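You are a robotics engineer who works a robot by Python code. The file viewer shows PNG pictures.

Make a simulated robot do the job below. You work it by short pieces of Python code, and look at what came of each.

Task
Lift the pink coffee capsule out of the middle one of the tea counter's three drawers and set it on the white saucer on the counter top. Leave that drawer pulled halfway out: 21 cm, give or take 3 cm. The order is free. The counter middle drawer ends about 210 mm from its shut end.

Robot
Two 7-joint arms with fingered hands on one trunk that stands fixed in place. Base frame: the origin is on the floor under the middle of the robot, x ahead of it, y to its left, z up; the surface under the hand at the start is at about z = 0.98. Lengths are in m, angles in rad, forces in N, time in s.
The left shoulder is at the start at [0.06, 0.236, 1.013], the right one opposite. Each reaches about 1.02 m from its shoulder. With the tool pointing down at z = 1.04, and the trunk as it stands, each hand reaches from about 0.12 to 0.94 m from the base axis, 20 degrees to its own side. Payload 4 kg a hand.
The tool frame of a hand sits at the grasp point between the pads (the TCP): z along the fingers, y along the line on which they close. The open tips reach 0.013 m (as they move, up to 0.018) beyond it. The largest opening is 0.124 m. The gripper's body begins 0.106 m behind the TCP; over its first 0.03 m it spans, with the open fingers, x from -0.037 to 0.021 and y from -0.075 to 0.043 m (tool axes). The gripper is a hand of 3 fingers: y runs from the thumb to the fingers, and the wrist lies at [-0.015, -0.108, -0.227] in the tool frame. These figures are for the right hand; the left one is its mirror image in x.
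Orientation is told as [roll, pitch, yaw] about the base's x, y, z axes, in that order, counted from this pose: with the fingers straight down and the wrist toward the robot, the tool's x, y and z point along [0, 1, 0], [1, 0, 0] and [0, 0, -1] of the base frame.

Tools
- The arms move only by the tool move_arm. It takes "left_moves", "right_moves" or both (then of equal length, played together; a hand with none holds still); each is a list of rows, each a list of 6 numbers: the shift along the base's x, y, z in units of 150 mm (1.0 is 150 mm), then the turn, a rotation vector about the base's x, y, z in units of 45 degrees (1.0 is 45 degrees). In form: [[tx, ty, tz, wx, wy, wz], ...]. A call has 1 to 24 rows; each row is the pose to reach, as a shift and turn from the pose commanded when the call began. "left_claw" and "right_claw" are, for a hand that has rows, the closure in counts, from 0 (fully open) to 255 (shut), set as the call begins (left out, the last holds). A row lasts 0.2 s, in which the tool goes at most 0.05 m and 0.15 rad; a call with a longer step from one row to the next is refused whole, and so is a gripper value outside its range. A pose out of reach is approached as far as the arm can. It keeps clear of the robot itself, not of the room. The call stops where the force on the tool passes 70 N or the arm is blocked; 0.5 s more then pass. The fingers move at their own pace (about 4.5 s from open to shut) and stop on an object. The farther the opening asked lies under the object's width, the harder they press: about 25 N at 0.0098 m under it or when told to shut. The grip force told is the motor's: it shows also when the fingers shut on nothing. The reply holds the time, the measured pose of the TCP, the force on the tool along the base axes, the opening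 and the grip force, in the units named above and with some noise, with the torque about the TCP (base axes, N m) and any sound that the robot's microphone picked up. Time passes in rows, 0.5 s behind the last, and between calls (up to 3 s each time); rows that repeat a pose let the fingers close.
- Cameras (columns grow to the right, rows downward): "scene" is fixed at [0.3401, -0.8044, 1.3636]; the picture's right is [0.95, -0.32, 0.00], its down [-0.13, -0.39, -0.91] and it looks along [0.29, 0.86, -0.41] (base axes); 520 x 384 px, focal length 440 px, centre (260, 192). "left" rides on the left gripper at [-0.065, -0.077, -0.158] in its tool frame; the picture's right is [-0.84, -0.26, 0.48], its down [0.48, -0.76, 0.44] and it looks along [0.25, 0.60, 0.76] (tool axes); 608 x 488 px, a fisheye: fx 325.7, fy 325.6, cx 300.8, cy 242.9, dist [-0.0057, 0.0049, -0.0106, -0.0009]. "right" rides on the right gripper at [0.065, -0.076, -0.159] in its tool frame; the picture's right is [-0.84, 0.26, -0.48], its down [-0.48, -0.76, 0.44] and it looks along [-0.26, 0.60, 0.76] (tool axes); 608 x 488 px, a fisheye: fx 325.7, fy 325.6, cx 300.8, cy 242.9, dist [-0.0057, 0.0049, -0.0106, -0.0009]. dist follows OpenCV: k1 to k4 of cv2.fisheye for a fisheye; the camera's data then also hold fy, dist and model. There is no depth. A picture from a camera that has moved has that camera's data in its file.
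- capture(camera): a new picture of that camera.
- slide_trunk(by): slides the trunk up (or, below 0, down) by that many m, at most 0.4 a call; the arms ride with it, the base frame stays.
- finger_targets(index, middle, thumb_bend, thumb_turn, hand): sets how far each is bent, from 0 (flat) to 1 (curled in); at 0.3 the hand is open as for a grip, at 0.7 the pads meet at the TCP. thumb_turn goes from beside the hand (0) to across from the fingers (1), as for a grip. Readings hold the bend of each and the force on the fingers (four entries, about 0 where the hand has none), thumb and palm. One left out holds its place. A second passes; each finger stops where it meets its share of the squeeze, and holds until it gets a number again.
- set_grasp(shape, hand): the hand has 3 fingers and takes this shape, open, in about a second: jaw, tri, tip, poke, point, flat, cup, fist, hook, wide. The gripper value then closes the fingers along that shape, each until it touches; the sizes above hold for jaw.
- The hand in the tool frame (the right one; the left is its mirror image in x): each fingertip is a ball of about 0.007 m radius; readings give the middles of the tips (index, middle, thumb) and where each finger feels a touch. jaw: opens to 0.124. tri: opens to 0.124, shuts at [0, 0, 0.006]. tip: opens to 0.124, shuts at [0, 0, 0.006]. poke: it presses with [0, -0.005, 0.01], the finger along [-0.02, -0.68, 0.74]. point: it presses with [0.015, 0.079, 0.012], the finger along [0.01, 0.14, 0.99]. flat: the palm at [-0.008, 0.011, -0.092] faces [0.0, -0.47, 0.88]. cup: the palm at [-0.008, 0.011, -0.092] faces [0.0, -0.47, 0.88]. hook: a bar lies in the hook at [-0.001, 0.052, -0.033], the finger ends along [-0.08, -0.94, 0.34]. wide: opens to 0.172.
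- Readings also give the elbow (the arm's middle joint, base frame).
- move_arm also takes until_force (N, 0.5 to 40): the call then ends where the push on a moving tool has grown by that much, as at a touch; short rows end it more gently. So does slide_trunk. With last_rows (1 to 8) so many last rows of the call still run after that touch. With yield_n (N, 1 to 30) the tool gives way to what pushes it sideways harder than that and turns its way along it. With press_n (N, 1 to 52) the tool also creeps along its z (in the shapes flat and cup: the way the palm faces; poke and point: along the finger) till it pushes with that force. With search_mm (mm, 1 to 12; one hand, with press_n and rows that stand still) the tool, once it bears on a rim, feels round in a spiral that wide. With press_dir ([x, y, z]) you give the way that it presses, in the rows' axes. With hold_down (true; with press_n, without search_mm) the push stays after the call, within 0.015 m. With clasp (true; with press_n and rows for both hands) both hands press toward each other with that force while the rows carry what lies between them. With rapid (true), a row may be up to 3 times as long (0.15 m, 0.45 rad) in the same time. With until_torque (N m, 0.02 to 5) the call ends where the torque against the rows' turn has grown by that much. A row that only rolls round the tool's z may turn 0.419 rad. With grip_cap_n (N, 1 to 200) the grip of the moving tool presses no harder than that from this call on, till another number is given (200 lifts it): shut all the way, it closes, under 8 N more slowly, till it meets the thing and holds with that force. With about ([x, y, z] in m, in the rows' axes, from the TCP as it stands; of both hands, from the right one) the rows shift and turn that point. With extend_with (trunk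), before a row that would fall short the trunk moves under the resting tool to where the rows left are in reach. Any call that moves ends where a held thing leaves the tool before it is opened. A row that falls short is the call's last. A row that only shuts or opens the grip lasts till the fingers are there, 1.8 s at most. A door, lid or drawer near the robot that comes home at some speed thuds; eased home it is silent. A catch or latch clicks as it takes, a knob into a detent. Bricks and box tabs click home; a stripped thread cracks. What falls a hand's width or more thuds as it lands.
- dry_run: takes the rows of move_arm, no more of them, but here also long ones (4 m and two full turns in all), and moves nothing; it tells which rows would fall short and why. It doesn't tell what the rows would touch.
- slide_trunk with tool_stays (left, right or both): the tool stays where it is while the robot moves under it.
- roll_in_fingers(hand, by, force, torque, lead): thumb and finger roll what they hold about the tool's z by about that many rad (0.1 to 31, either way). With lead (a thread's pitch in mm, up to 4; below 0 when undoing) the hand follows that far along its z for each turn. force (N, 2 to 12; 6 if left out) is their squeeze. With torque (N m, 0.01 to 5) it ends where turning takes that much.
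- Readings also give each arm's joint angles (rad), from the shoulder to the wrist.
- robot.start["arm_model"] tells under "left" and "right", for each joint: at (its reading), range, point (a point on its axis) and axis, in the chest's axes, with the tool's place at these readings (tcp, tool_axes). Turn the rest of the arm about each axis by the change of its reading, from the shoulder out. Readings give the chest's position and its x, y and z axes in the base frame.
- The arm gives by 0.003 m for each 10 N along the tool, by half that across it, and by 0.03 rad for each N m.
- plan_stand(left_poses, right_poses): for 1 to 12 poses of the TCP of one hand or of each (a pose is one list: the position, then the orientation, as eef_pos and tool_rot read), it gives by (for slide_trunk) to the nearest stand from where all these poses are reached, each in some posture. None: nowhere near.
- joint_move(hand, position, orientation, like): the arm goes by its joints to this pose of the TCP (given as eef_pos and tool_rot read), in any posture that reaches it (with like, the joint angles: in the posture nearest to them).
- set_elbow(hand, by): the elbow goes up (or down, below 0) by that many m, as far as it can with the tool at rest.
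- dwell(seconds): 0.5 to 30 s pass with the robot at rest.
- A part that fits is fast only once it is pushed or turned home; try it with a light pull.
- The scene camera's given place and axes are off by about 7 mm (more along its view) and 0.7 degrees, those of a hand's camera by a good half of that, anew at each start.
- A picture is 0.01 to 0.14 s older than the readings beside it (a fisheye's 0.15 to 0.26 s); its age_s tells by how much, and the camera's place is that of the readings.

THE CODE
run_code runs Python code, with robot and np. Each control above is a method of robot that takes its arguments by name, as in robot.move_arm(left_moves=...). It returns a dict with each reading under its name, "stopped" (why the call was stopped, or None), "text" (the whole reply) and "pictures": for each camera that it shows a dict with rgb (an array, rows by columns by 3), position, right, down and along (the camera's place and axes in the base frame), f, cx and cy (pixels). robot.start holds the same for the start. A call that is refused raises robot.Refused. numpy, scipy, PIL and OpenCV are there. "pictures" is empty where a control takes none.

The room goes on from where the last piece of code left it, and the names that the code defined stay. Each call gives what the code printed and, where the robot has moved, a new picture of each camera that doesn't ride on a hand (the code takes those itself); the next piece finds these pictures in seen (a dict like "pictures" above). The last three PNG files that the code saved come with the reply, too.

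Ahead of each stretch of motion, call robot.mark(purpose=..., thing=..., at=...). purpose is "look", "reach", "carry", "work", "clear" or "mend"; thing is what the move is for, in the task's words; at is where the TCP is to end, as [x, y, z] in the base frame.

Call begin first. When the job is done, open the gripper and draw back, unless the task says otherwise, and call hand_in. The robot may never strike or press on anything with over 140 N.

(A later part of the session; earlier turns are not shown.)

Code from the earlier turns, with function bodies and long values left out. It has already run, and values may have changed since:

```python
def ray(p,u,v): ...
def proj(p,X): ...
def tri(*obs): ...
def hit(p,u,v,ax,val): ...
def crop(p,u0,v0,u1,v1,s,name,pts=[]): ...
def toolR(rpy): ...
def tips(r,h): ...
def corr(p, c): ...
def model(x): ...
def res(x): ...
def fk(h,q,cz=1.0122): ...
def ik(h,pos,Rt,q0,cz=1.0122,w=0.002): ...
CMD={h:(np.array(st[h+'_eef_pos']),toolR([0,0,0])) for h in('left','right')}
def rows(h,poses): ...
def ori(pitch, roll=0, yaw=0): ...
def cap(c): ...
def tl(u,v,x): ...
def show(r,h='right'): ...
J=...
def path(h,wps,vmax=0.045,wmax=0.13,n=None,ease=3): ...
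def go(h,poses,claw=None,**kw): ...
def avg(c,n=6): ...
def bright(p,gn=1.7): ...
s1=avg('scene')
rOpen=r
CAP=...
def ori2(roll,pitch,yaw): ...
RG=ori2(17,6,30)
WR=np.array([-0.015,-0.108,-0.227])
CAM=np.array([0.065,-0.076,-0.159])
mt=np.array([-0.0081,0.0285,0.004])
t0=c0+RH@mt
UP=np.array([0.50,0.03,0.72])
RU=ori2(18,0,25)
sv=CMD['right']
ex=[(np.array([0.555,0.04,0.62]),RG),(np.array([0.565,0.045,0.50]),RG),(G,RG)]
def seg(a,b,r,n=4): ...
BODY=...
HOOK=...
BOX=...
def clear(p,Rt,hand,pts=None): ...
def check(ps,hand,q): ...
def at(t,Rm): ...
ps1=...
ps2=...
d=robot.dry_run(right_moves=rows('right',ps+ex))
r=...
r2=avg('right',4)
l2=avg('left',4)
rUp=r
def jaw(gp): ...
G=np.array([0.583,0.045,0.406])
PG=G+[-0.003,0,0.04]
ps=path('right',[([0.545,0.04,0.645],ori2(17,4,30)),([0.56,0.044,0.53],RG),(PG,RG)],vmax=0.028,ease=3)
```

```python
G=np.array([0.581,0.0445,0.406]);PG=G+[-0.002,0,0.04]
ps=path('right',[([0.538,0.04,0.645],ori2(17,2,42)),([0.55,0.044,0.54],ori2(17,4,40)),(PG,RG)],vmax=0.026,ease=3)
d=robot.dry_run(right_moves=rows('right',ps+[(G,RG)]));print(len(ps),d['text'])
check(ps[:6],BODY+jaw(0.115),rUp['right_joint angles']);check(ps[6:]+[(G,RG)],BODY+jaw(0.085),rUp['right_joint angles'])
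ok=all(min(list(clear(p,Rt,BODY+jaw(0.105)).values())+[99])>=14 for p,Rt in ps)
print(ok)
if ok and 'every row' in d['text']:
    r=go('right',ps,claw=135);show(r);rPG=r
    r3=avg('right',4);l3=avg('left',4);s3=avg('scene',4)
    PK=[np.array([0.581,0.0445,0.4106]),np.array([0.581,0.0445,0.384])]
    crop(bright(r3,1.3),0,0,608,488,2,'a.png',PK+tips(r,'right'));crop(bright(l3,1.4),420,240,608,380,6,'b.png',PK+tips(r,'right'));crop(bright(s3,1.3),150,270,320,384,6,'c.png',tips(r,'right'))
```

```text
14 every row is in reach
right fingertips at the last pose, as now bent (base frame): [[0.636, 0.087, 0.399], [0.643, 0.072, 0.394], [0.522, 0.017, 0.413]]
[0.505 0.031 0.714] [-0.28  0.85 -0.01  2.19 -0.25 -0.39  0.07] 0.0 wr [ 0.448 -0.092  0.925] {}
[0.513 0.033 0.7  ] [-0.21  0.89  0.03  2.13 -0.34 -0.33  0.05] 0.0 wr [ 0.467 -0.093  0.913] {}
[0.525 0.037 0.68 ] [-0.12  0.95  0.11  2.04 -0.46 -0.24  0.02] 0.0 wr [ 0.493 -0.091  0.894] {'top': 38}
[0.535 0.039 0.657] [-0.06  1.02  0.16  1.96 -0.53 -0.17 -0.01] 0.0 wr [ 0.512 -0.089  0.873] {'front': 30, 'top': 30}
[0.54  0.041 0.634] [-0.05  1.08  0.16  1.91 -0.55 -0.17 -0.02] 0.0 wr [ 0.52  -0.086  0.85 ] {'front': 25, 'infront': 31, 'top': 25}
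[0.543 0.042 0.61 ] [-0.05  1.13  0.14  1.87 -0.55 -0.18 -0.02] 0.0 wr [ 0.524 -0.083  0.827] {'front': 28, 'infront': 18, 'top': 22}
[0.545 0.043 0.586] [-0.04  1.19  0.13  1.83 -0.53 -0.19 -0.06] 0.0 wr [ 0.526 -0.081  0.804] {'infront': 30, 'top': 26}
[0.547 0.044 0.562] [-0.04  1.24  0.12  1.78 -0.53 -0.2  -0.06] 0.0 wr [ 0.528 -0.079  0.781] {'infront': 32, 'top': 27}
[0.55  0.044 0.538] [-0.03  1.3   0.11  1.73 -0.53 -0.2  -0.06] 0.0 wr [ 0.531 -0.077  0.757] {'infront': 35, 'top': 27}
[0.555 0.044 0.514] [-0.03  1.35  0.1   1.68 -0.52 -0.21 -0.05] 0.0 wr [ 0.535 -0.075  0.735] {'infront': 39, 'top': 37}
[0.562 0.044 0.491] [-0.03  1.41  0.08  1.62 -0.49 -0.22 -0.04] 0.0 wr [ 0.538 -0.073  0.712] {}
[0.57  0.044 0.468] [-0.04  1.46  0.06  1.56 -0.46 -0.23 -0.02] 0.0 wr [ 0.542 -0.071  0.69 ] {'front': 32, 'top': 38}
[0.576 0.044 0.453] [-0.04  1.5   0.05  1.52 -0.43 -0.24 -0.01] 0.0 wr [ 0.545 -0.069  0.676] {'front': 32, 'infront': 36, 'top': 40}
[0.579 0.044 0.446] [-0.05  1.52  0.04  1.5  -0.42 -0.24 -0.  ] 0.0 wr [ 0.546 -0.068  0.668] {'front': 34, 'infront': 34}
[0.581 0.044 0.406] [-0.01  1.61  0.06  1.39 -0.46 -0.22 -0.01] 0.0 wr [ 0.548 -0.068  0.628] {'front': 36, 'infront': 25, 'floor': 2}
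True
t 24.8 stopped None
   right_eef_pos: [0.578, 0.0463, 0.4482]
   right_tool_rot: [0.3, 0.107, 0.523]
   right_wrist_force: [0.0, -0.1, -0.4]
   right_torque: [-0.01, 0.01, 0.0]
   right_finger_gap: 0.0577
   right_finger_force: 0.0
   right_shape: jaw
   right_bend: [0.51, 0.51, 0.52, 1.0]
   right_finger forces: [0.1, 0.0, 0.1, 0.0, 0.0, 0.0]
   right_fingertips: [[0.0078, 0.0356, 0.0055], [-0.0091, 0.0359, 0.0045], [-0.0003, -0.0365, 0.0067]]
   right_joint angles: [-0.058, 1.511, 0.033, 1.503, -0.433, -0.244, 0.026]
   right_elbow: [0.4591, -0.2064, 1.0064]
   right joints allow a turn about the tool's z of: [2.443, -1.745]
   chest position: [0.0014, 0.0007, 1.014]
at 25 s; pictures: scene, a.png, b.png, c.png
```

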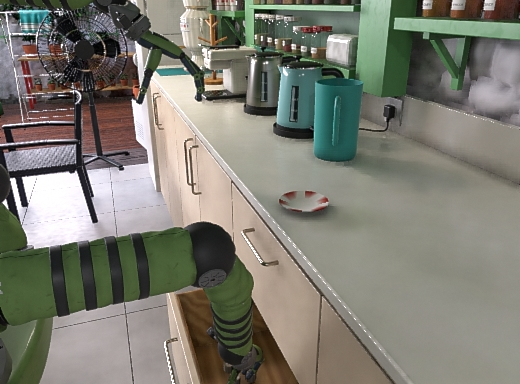

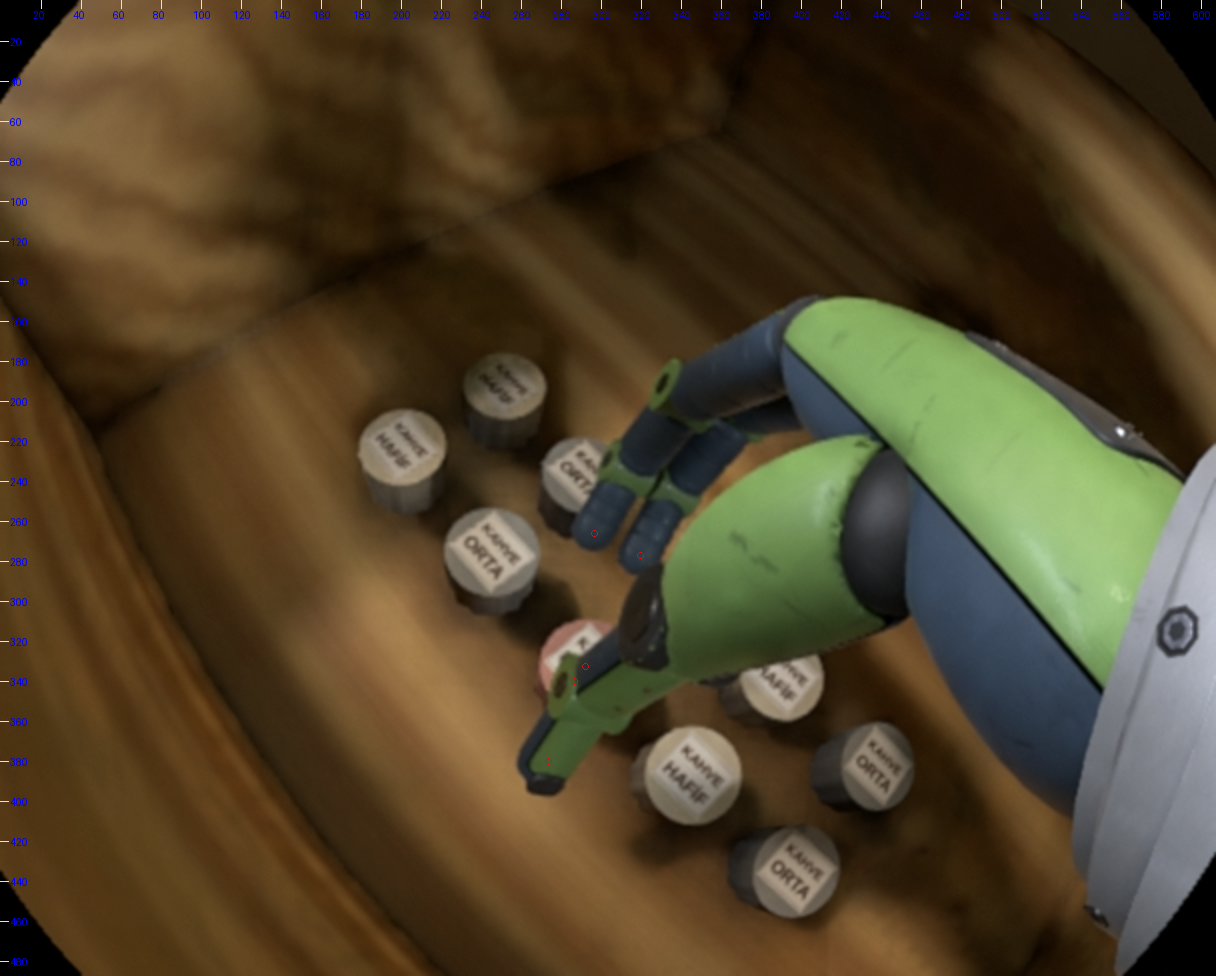

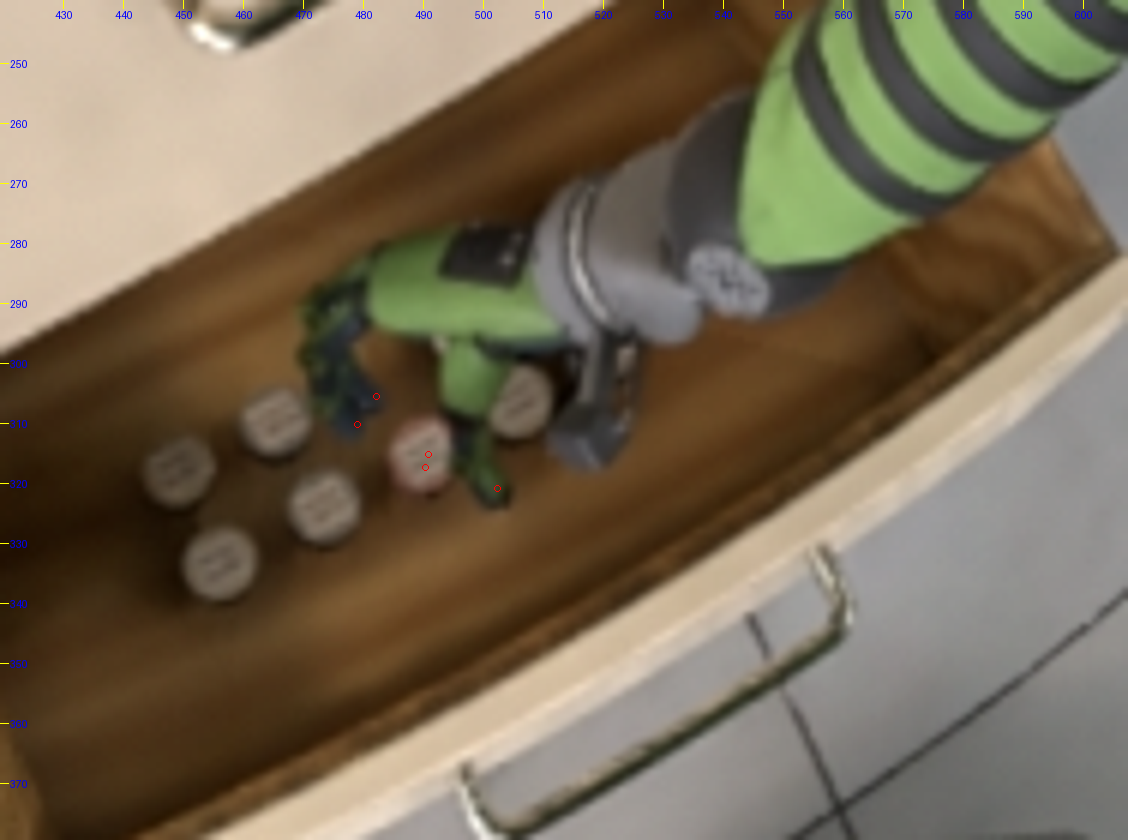

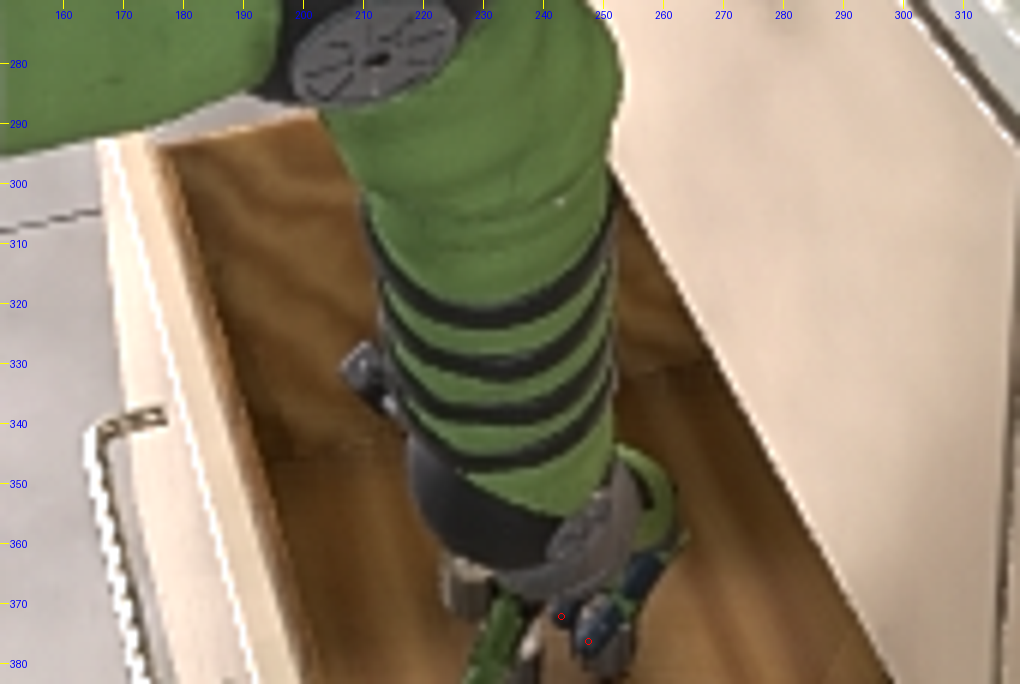

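```python
for z in(0.405,0.41,0.415):
    X=np.array([hit(r3,*uv,2,z) for uv in[(200.8,222.5),(245.8,276.3),(346.3,387),(397.5,435.5)]])
    print(z,X[:,:2].tolist(),np.linalg.norm(X[0]-X[3]))
print(np.linalg.norm(CAP[1]-CAP[7]))
s1b=dict(s1);s1b['position']=s1['position']-[0.0025,0,0]
for a,b,c in[((200.8,222.5),(228.6,361.7),(235.8,305.3)),((252,192.5),(245.2,357.6),(257.5,286.3)),((245.8,276.3),(234,375.4),(260.5,327.5))]:
    print(tri((r3,*a),(s1b,*b)),tri((r3,*a),(r2,*c)))
ring=lambda c,r_:[np.array(c)+[r_*np.cos(t),r_*np.sin(t),0] for t in np.linspace(0,2*np.pi,16,endpoint=False)]
c1=hit(r3,245.8,276.3,2,0.4106);c2=hit(r3,397.5,435.5,2,0.4106)
crop(bright(r3,1.5),200,230,440,470,5,'a.png',ring([0.581,0.0445,0.4106],0.0175)+ring(c1,0.0175)+ring(c1-[0,0,0.027],0.016)+ring(c2,0.0175)+ring(c2-[0,0,0.027],0.016))
```

```text
0.405 [[0.5861584826585884, 0.1551011513795256], [0.58529937869058, 0.09750692418883192], [0.5832833047644269, -0.008945634649122666], [0.5837350147989158, -0.06266917403516686]] 0.2177838098383071
0.41 [[0.5846926623871636, 0.15228684059396558], [0.5838531183505611, 0.096003908863631], [0.58188294604886, -0.00802495642105068], [0.5823243716269629, -0.060525327501040664]] 0.21282534550758292
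0.415 [[0.5832268421157387, 0.14947252980840553], [0.5824068580105421, 0.09450089353843005], [0.5804825873332932, -0.007104278192978687], [0.5809137284550101, -0.058381480966914416]] 0.20786688117685864
0.2107454966146533
(array([0.5819, 0.1488, 0.4157]), [0.0011, 0.0011]) (array([0.5821, 0.1516, 0.4099]), [0.0025, 0.0025])
(array([0.6307, 0.1463, 0.417 ]), [0.0002, 0.0002]) (array([0.6311, 0.1496, 0.4122]), [0.0022, 0.0022])
(array([0.5817, 0.0943, 0.4155]), [0.0005, 0.0005]) (array([0.5883, 0.1015, 0.39  ]), [0.0013, 0.0013])
at 25 s; pictures: a.png
```

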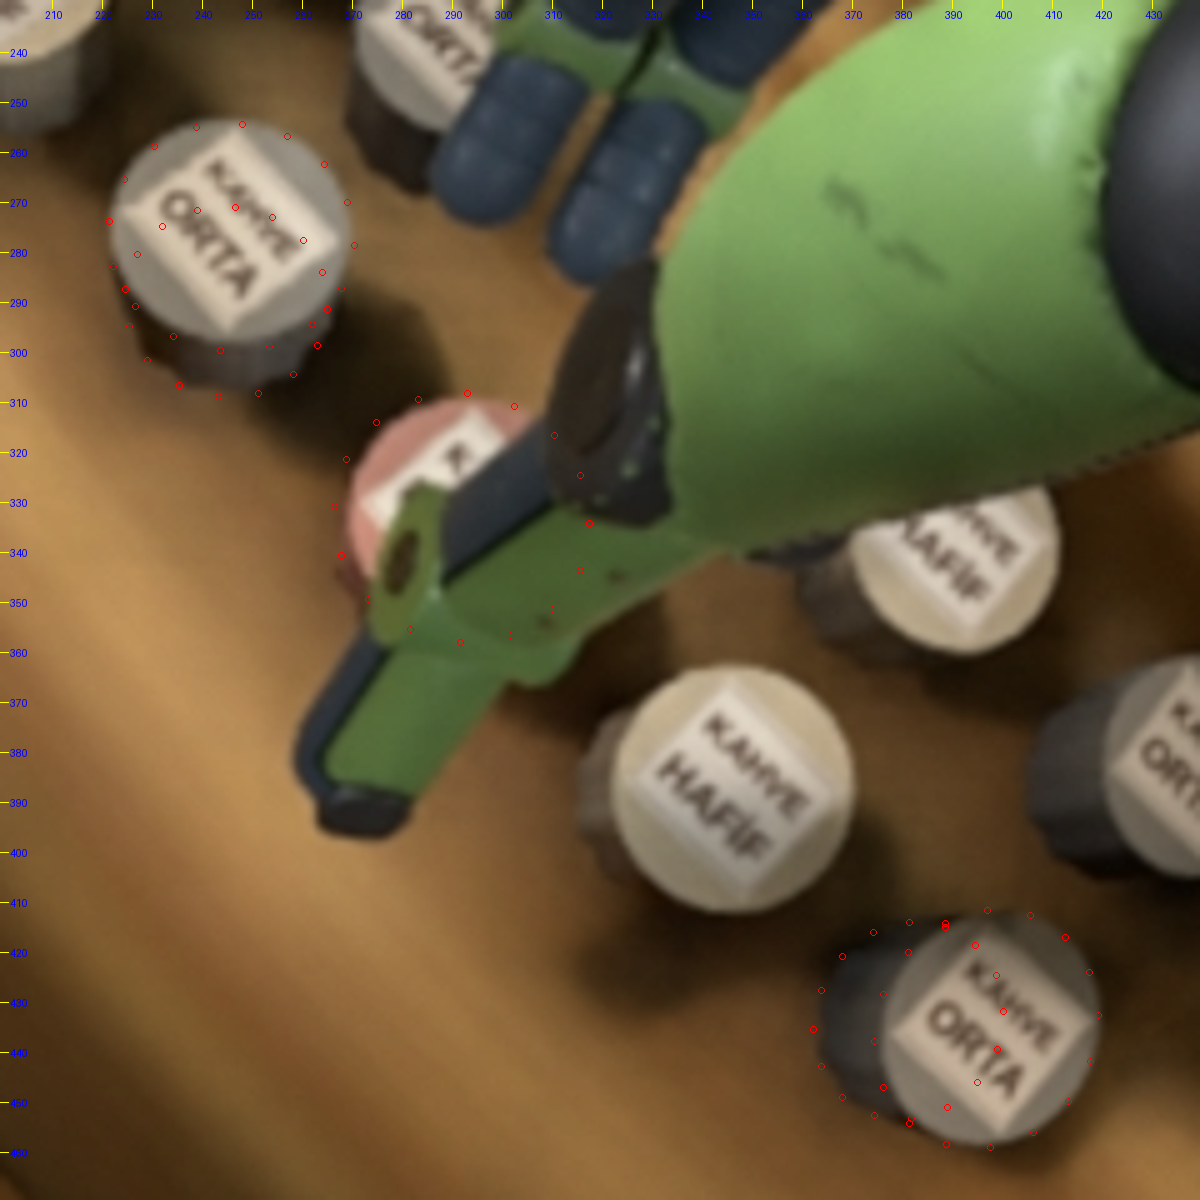

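```python
pk=hit(r3,293.3,333,2,0.413);print(pk)
want=np.r_[pk[:2]-(RG@[0,0,0.0055])[:2],0.407]
G=CMD['right'][0]+(want-np.array(rPG['right_eef_pos']));print(want,G)
robot.mark(purpose='reach',thing="pink coffee capsule",at=[float(v) for v in want.round(3)])
ps=path('right',[(G+[0,0,0.02],RG),(G,RG)],vmax=0.008,ease=1)
r=go('right',ps,until_force=5);show(r)
r4=cap('right')
if not r['stopped'] and max(r['right_finger forces'])<1:
    r=go('right',[(G,RG)]*3,claw=255,grip_cap_n=8);show(r);print(tips(r,'right'))
rG=r
r5=avg('right',3);l5=avg('left',3)
crop(bright(r4,1.5),170,190,440,460,4,'a.png');crop(bright(r5,1.5),170,190,440,460,4,'b.png',tips(r,'right'));crop(bright(l5,1.4),420,240,608,380,6,'c.png')
```

```text
[0.5808 0.0437 0.413 ]
[0.582  0.0426 0.407 ] [0.583  0.0408 0.4048]
t 27.0 stopped None
   right_eef_pos: [0.5831, 0.0427, 0.408]
   right_tool_rot: [0.3, 0.107, 0.521]
   right_wrist_force: [0.0, -0.7, 0.5]
   right_torque: [-0.01, 0.01, -0.03]
   right_finger_gap: 0.0577
   right_finger_force: 0.1
   right_shape: jaw
   right_bend: [0.51, 0.51, 0.52, 1.0]
   right_finger forces: [0.1, 0.0, 0.0, 0.0, 0.1, 0.1]
   right_fingertips: [[0.0078, 0.0356, 0.0055], [-0.0091, 0.0359, 0.0045], [-0.0003, -0.0365, 0.0067]]
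   right_joint angles: [-0.003, 1.607, 0.054, 1.389, -0.48, -0.22, 0.012]
   right_elbow: [0.4562, -0.212, 0.9606]
   right joints allow a turn about the tool's z of: [2.269, -1.396]
   chest position: [0.0014, 0.0007, 1.014]
t 29.5 stopped None
   right_eef_pos: [0.5836, 0.0429, 0.4079]
   right_tool_rot: [0.3, 0.107, 0.523]
   right_wrist_force: [-0.1, 0.5, 1.7]
   right_mean force: [-0.1, 0.01, 0.57]
   right_torque: [0.04, 0.01, 0.01]
   right_finger_gap: 0.0347
   right_finger_force: 7.9
   right_shape: jaw
   right_bend: [0.59, 0.59, 0.58, 1.0]
   right_finger forces: [5.2, 2.1, 0.0, 0.0, 8.1, 0.1]
   right_fingertips: [[0.0078, 0.0237, 0.0059], [-0.0095, 0.0242, 0.0037], [0.0002, -0.0246, 0.0085]]
   right_touch: [[0.0071, 0.0191, 0.0054], [-0.0089, 0.0189, 0.005], [0.0022, -0.0138, -0.0032]]
   right_joint angles: [-0.003, 1.607, 0.056, 1.388, -0.482, -0.22, 0.012]
   right_elbow: [0.4562, -0.212, 0.9606]
   right joints allow a turn about the tool's z of: [2.269, -1.396]
   chest position: [0.0013, 0.0007, 1.014]
[array([0.5991, 0.0625, 0.4021]), array([0.6078, 0.0477, 0.399 ]), array([0.5603, 0.0326, 0.4025])]
at 30 s; pictures: scene, a.png, b.png, c.png
```

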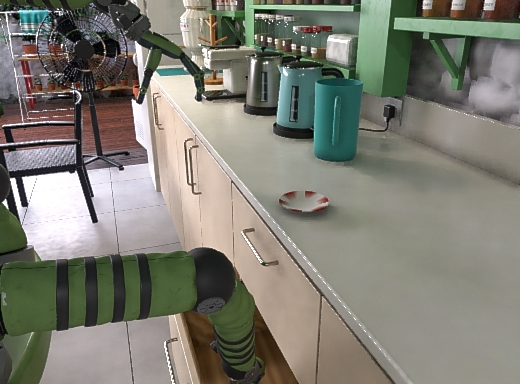

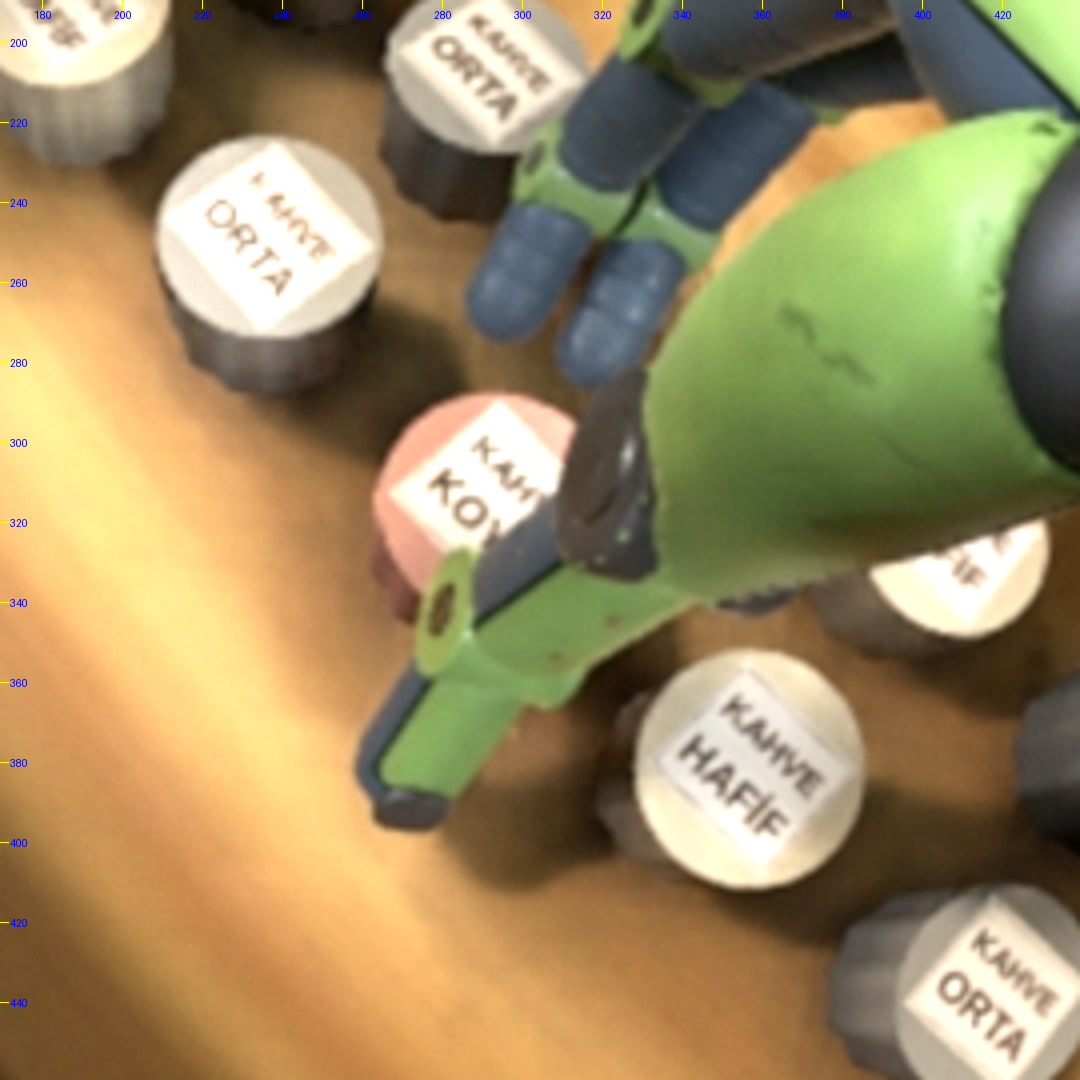

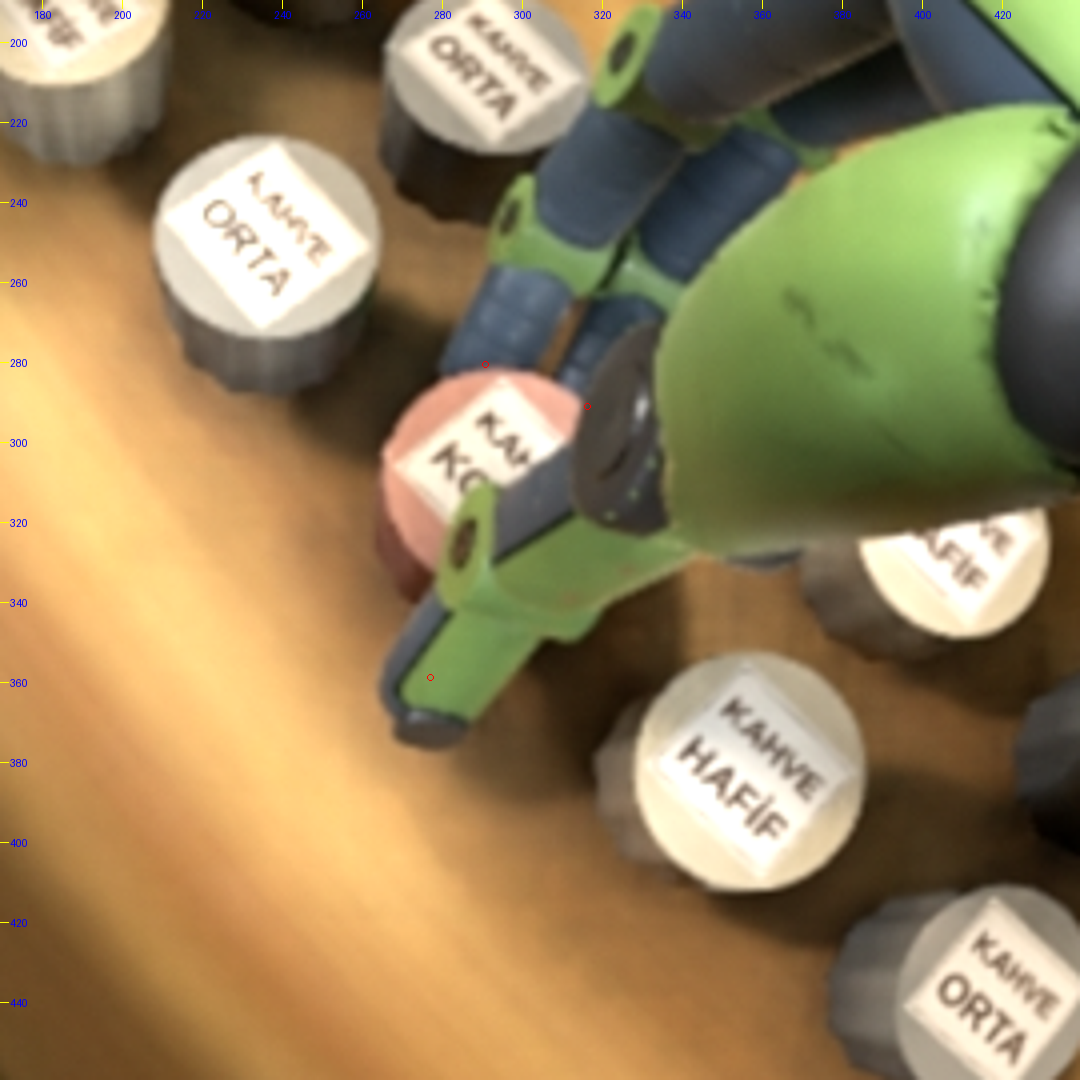

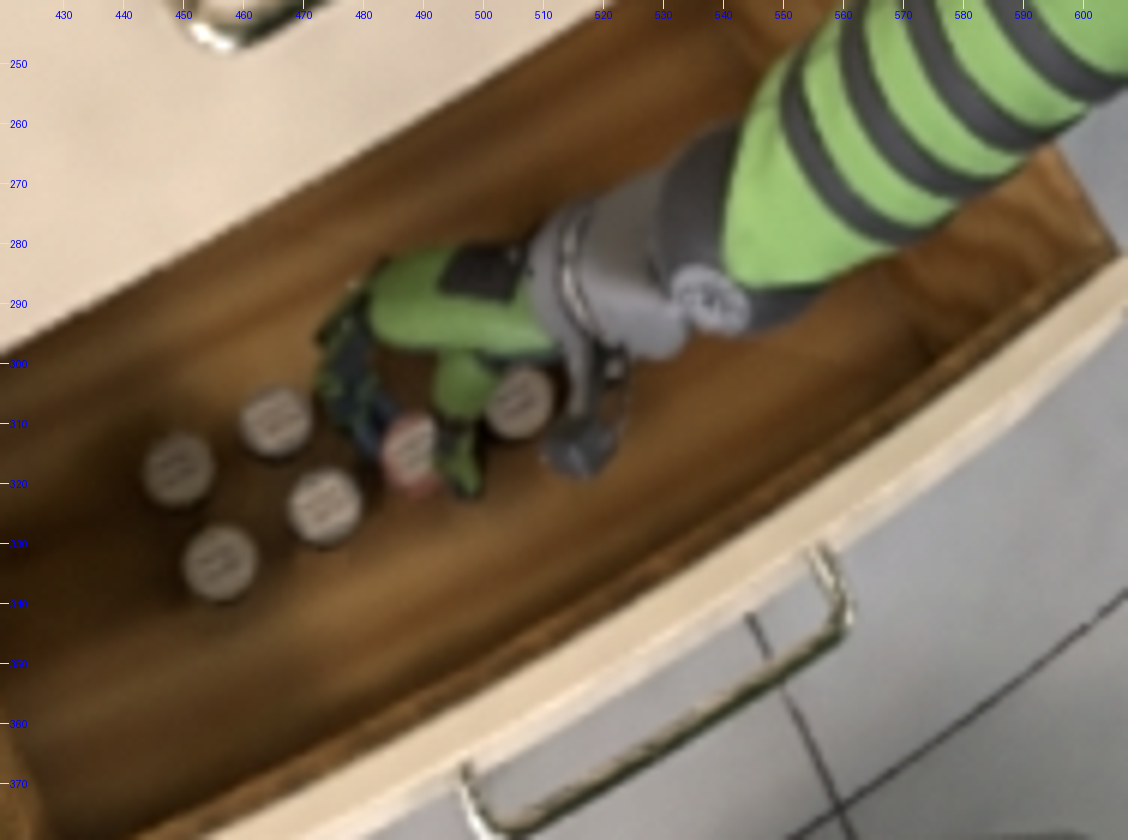

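```python
HELD=BODY+jaw(0.035)+[(np.array([0,0.002,0.009]),0.022)]
SAU=np.array([0.7074,-0.0482,0.991])
best=None
for yw in(6,10,14,18,22,26):
    RP=ori2(17,6,yw)
    ps=path('right',[(G+[-0.002,0,0.045],RG),([0.553,0.043,0.54],ori2(17,5,36)),([0.54,0.035,0.66],ori2(17,5,34)),([0.512,-0.01,0.82],ori2(17,6,yw+5)),([0.52,-0.04,0.98],RP),([0.59,-0.046,1.055],RP),([0.707,-0.05,1.04],RP)],vmax=0.046,ease=3)
    q=np.array(rG['right_joint angles']);m=0
    for p,Rt in ps:
        q2,e=ik('right',p,Rt,q,w=0.006);m=max(m,np.abs(q2-q).max());q=q2
    print(yw,len(ps),round(m,2),q.round(2))
    if best is None or m+abs(q[4])*.1<best[0]:best=(m+abs(q[4])*.1,yw,ps)
_,yw,ps=best;RP=ori2(17,6,yw);print(yw);check(ps,HELD,rG['right_joint angles'])
print(robot.dry_run(right_moves=rows('right',ps[:24]))['text'])
```

```text
6 20 0.15 [-0.6   0.59 -0.46  1.44  0.17  0.67  0.09]
10 20 0.15 [-0.49  0.58 -0.3   1.42  0.08  0.69  0.07]
14 20 0.15 [-0.37  0.58 -0.14  1.39  0.    0.72  0.06]
18 20 0.15 [-0.26  0.59  0.02  1.36 -0.07  0.75  0.04]
22 20 0.16 [-0.16  0.61  0.17  1.33 -0.14  0.79  0.01]
26 20 0.16 [-0.07  0.64  0.29  1.3  -0.2   0.83 -0.02]
14
[0.583 0.041 0.42 ] [-0.02  1.58  0.05  1.42 -0.47 -0.22  0.01] 0.0 wr [ 0.55  -0.072  0.642] {'front': 37, 'infront': 27, 'floor': 5}
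[0.581 0.041 0.45 ] [-0.05  1.5   0.04  1.5  -0.44 -0.24  0.02] 0.0 wr [ 0.548 -0.072  0.673] {'front': 36, 'infront': 38, 'top': 38, 'floor': 36}
[0.569 0.042 0.494] [-0.07  1.4   0.05  1.63 -0.46 -0.24  0.01] 0.0 wr [ 0.54  -0.073  0.716] {'top': 37}
[0.554 0.043 0.537] [-0.08  1.3   0.06  1.74 -0.47 -0.24 -0.  ] 0.0 wr [ 0.529 -0.074  0.758] {'top': 24}
[0.548 0.042 0.582] [-0.12  1.19  0.06  1.83 -0.44 -0.22  0.01] 0.0 wr [ 0.523 -0.076  0.803] {'top': 25}
[0.544 0.038 0.627] [-0.14  1.08  0.06  1.91 -0.41 -0.2   0.03] 0.0 wr [ 0.517 -0.079  0.848] {'top': 29}
[0.538 0.033 0.672] [-0.17  0.97  0.06  1.98 -0.38 -0.17  0.05] 0.0 wr [ 0.509 -0.083  0.893] {'top': 35, 'thandle': 38}
[0.529 0.023 0.716] [-0.22  0.85  0.03  2.07 -0.32 -0.16  0.09] 0.0 wr [ 0.493 -0.091  0.937] {}
[0.519 0.009 0.758] [-0.3   0.73 -0.03  2.15 -0.24 -0.14  0.13] 0.0 wr [ 0.475 -0.101  0.98 ] {'thandle': 20}
[ 0.513 -0.005  0.801] [-0.37  0.61 -0.09  2.2  -0.18 -0.09  0.17] 0.0 wr [ 0.461 -0.11   1.023] {'thandle': 25}
[ 0.512 -0.016  0.845] [-0.43  0.5  -0.13  2.21 -0.15 -0.    0.2 ] 0.0 wr [ 0.456 -0.118  1.067] {'thandle': 26}
[ 0.513 -0.025  0.89 ] [-0.49  0.4  -0.18  2.2  -0.14  0.11  0.23] 0.0 wr [ 0.454 -0.126  1.112] {'counter': 37}
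[ 0.516 -0.034  0.934] [-0.55  0.31 -0.22  2.16 -0.16  0.23  0.28] 0.0 wr [ 0.454 -0.133  1.157] {'counter': 34}
[ 0.52  -0.04   0.979] [-0.58  0.25 -0.23  2.1  -0.17  0.35  0.3 ] 0.0 wr [ 0.457 -0.139  1.202] {'counter': 38}
[ 0.539 -0.043  1.02 ] [-0.57  0.23 -0.22  1.99 -0.15  0.47  0.28] 0.0 wr [ 0.476 -0.142  1.242] {}
[ 0.573 -0.045  1.05 ] [-0.54  0.28 -0.2   1.85 -0.11  0.58  0.22] 0.0 wr [ 0.51  -0.144  1.273] {}
[ 0.617 -0.047  1.055] [-0.48  0.37 -0.18  1.7  -0.06  0.63  0.16] 0.0 wr [ 0.555 -0.146  1.277] {}
[ 0.663 -0.049  1.051] [-0.42  0.47 -0.16  1.55 -0.02  0.67  0.1 ] 0.0 wr [ 0.6   -0.148  1.273] {'counter': 38}
[ 0.692 -0.05   1.044] [-0.39  0.54 -0.14  1.44 -0.01  0.7   0.07] 0.0 wr [ 0.63  -0.149  1.267] {'counter': 32}
[ 0.707 -0.05   1.04 ] [-0.37  0.58 -0.14  1.39  0.    0.72  0.06] 0.0 wr [ 0.644 -0.149  1.262] {'counter': 27}
every row is in reach
right fingertips at the last pose, as now bent (base frame): [[0.728, -0.035, 1.037], [0.731, -0.051, 1.033], [0.682, -0.054, 1.037]]
at 30 s; pictures: scene
```

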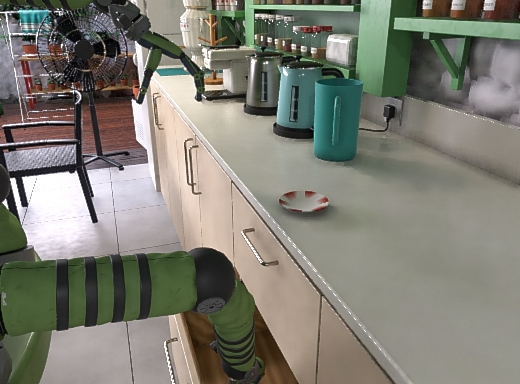

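```python
yw=18;RP=ori2(17,6,yw)
ps=path('right',[(G+[-0.002,0,0.045],RG),([0.552,0.043,0.54],ori2(17,5,36)),([0.538,0.035,0.66],ori2(17,5,34)),([0.508,-0.01,0.82],ori2(17,6,yw+5)),([0.518,-0.04,0.98],RP),([0.59,-0.046,1.058],RP),([0.707,-0.05,1.035],RP)],vmax=0.04,ease=4)
d=robot.dry_run(right_moves=rows('right',ps[:24]));print(len(ps),d['text'])
assert len(ps)<=24 and 'every row' in d['text']
robot.mark(purpose='carry',thing="pink coffee capsule",at=[0.707,-0.05,1.006])
r=go('right',ps);show(r);rS=r
r6=avg('right',4);l6=avg('left',4);s6=avg('scene',4)
crop(r6,150,180,450,480,4,'a.png',ring(SAU,0.052)+[SAU]);crop(l6,440,30,580,150,7,'b.png',ring(SAU,0.052)+tips(r,'right'));crop(s6,250,130,360,230,9,'c.png',ring(SAU,0.052)+tips(r,'right'))
```

```text
24 every row is in reach
right fingertips at the last pose, as now bent (base frame): [[0.727, -0.034, 1.032], [0.732, -0.05, 1.028], [0.682, -0.055, 1.032]]
t 34.8 stopped None
   right_eef_pos: [0.7067, -0.0485, 1.0383]
   right_tool_rot: [0.297, 0.107, 0.315]
   right_wrist_force: [-0.5, -0.7, -0.2]
   right_torque: [-0.04, -0.02, 0.0]
   right_finger_gap: 0.0334
   right_finger_force: 8.0
   right_shape: jaw
   right_bend: [0.59, 0.59, 0.59, 1.0]
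   right_finger forces: [5.3, 2.2, 0.1, 0.0, 7.2, 0.0]
   right_fingertips: [[0.0078, 0.0237, 0.0059], [-0.0095, 0.0242, 0.0037], [0.0002, -0.0246, 0.0085]]
   right_touch: [[0.0068, 0.0186, 0.0051], [-0.0079, 0.0186, 0.0053], [0.0017, -0.0125, -0.0035]]
   right_joint angles: [-0.267, 0.59, 0.007, 1.368, -0.065, 0.745, 0.031]
   right_elbow: [0.3067, -0.2795, 1.324]
   right joints allow a turn about the tool's z of: [1.92, -1.571]
   chest position: [0.0012, 0.0004, 1.0142]
at 35 s; pictures: scene, a.png, b.png, c.png
```

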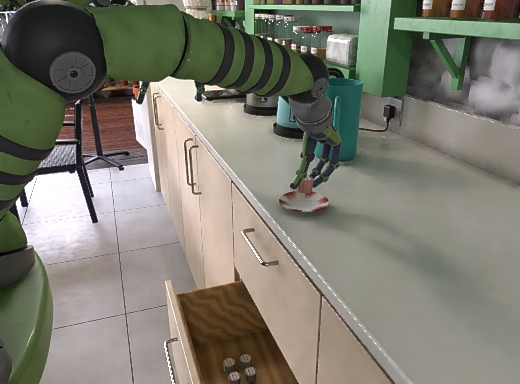

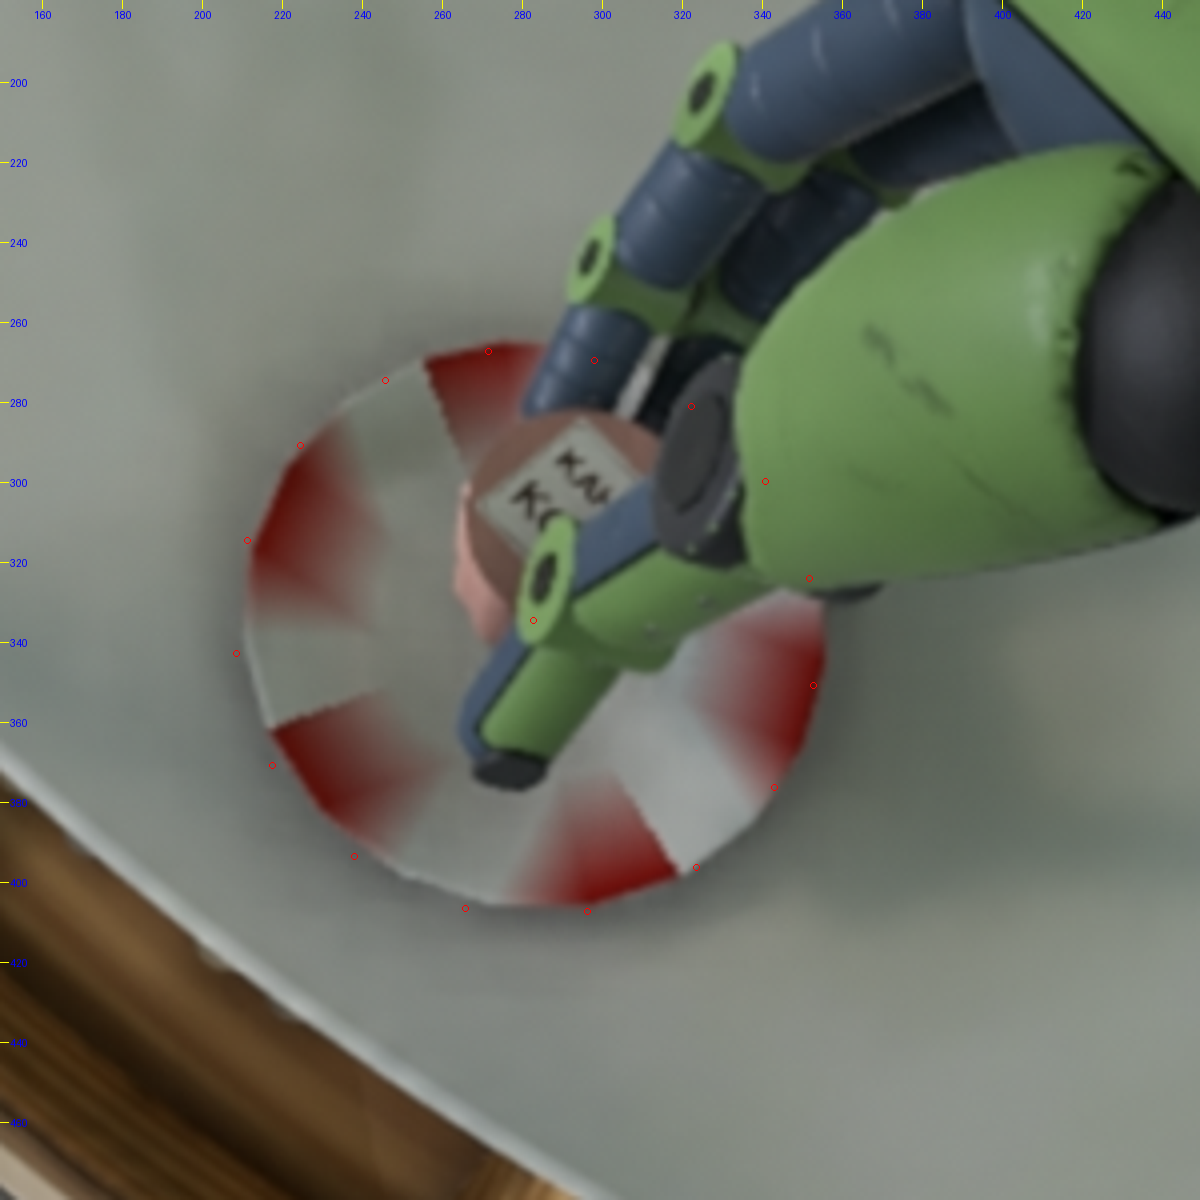

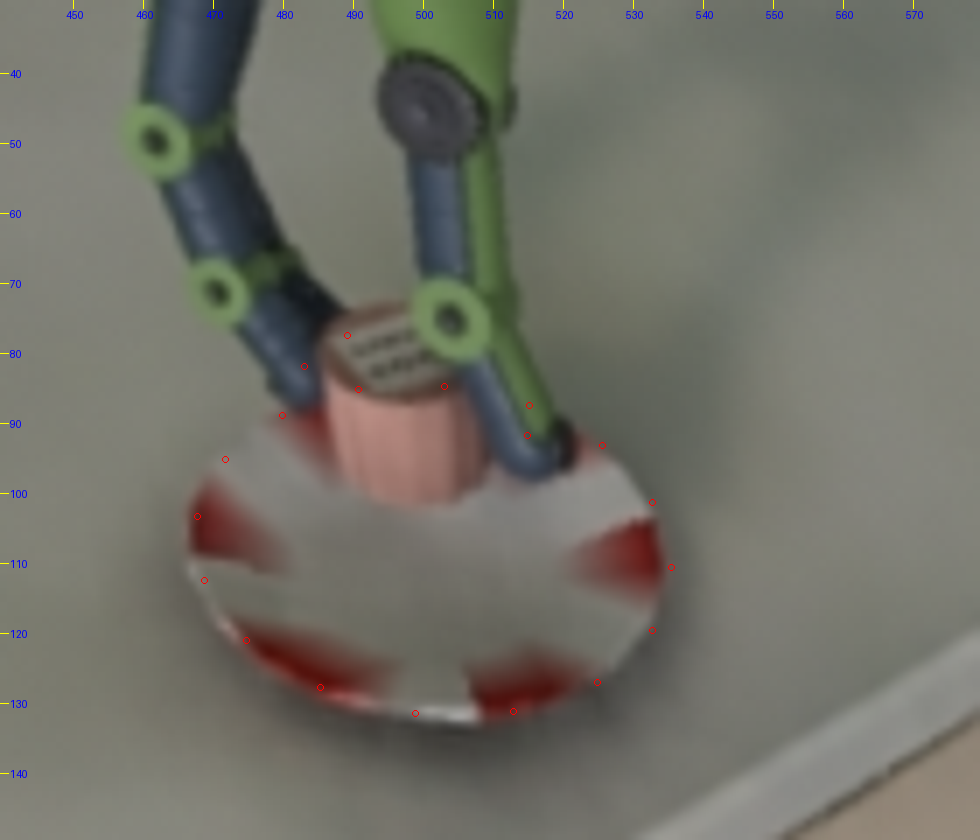

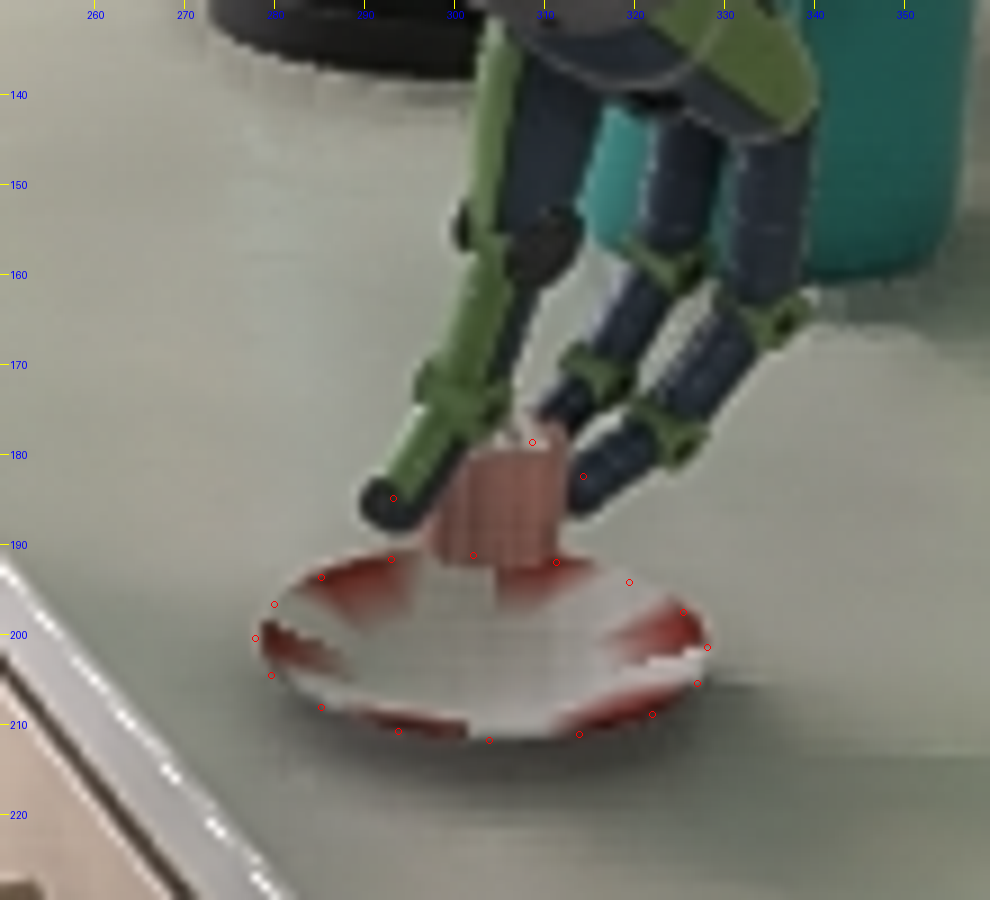

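```python
c0=CMD['right'][0].copy();RP2=ori2(17,3.5,yw)
dz=[-0.005,-0.010,-0.015,-0.020,-0.024,-0.027,-0.029,-0.031,-0.033,-0.035,-0.037,-0.039,-0.041,-0.043]
ps=[(c0+[0.001*min(1,(i+1)/4),0,z],ori2(17,6-2.5*min(1,(i+1)/4),yw)) for i,z in enumerate(dz)]
r=go('right',ps,until_force=2.5);show(r);rT=r
r7=avg('right',3);l7=avg('left',3);s7=avg('scene',3)
crop(r7,150,180,450,480,4,'a.png');crop(l7,440,30,580,150,7,'b.png');crop(s7,250,130,360,230,9,'c.png')
```

```text
t 37.3 stopped stopped in row 10 (right hand): the force on the tool changed by as much as was asked; the commanded pose now lies on the row's line, as far along as the tool got
   right_eef_pos: [0.7087, -0.0502, 1.0092]
   right_tool_rot: [0.299, 0.06, 0.314]
   right_wrist_force: [0.9, 0.3, 1.4]
   right_torque: [-0.02, 0.01, 0.0]
   right_finger_gap: 0.0328
   right_finger_force: 7.7
   right_shape: jaw
   right_bend: [0.59, 0.59, 0.6, 1.0]
   right_finger forces: [5.0, 2.1, 0.0, 0.1, 7.0, 0.0]
   right_fingertips: [[0.0078, 0.0237, 0.0059], [-0.0088, 0.0239, 0.0054], [0.0001, -0.0232, 0.0079]]
   right_touch: [[0.0072, 0.0191, 0.0043], [-0.0079, 0.0189, 0.006], [0.0016, -0.0134, -0.0031]]
   right_joint angles: [-0.234, 0.585, 0.023, 1.464, -0.054, 0.609, -0.005]
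   right_elbow: [0.3039, -0.2848, 1.3251]
   right joints allow a turn about the tool's z of: [2.094, -1.745]
   chest position: [0.0011, 0.0005, 1.0141]
   stopped in row 10 (right hand): the force on the tool changed by as much as was asked; the commanded pose now lies on the row's line, as far along as the tool got
at 37 s; pictures: scene, a.png, b.png, c.png
```

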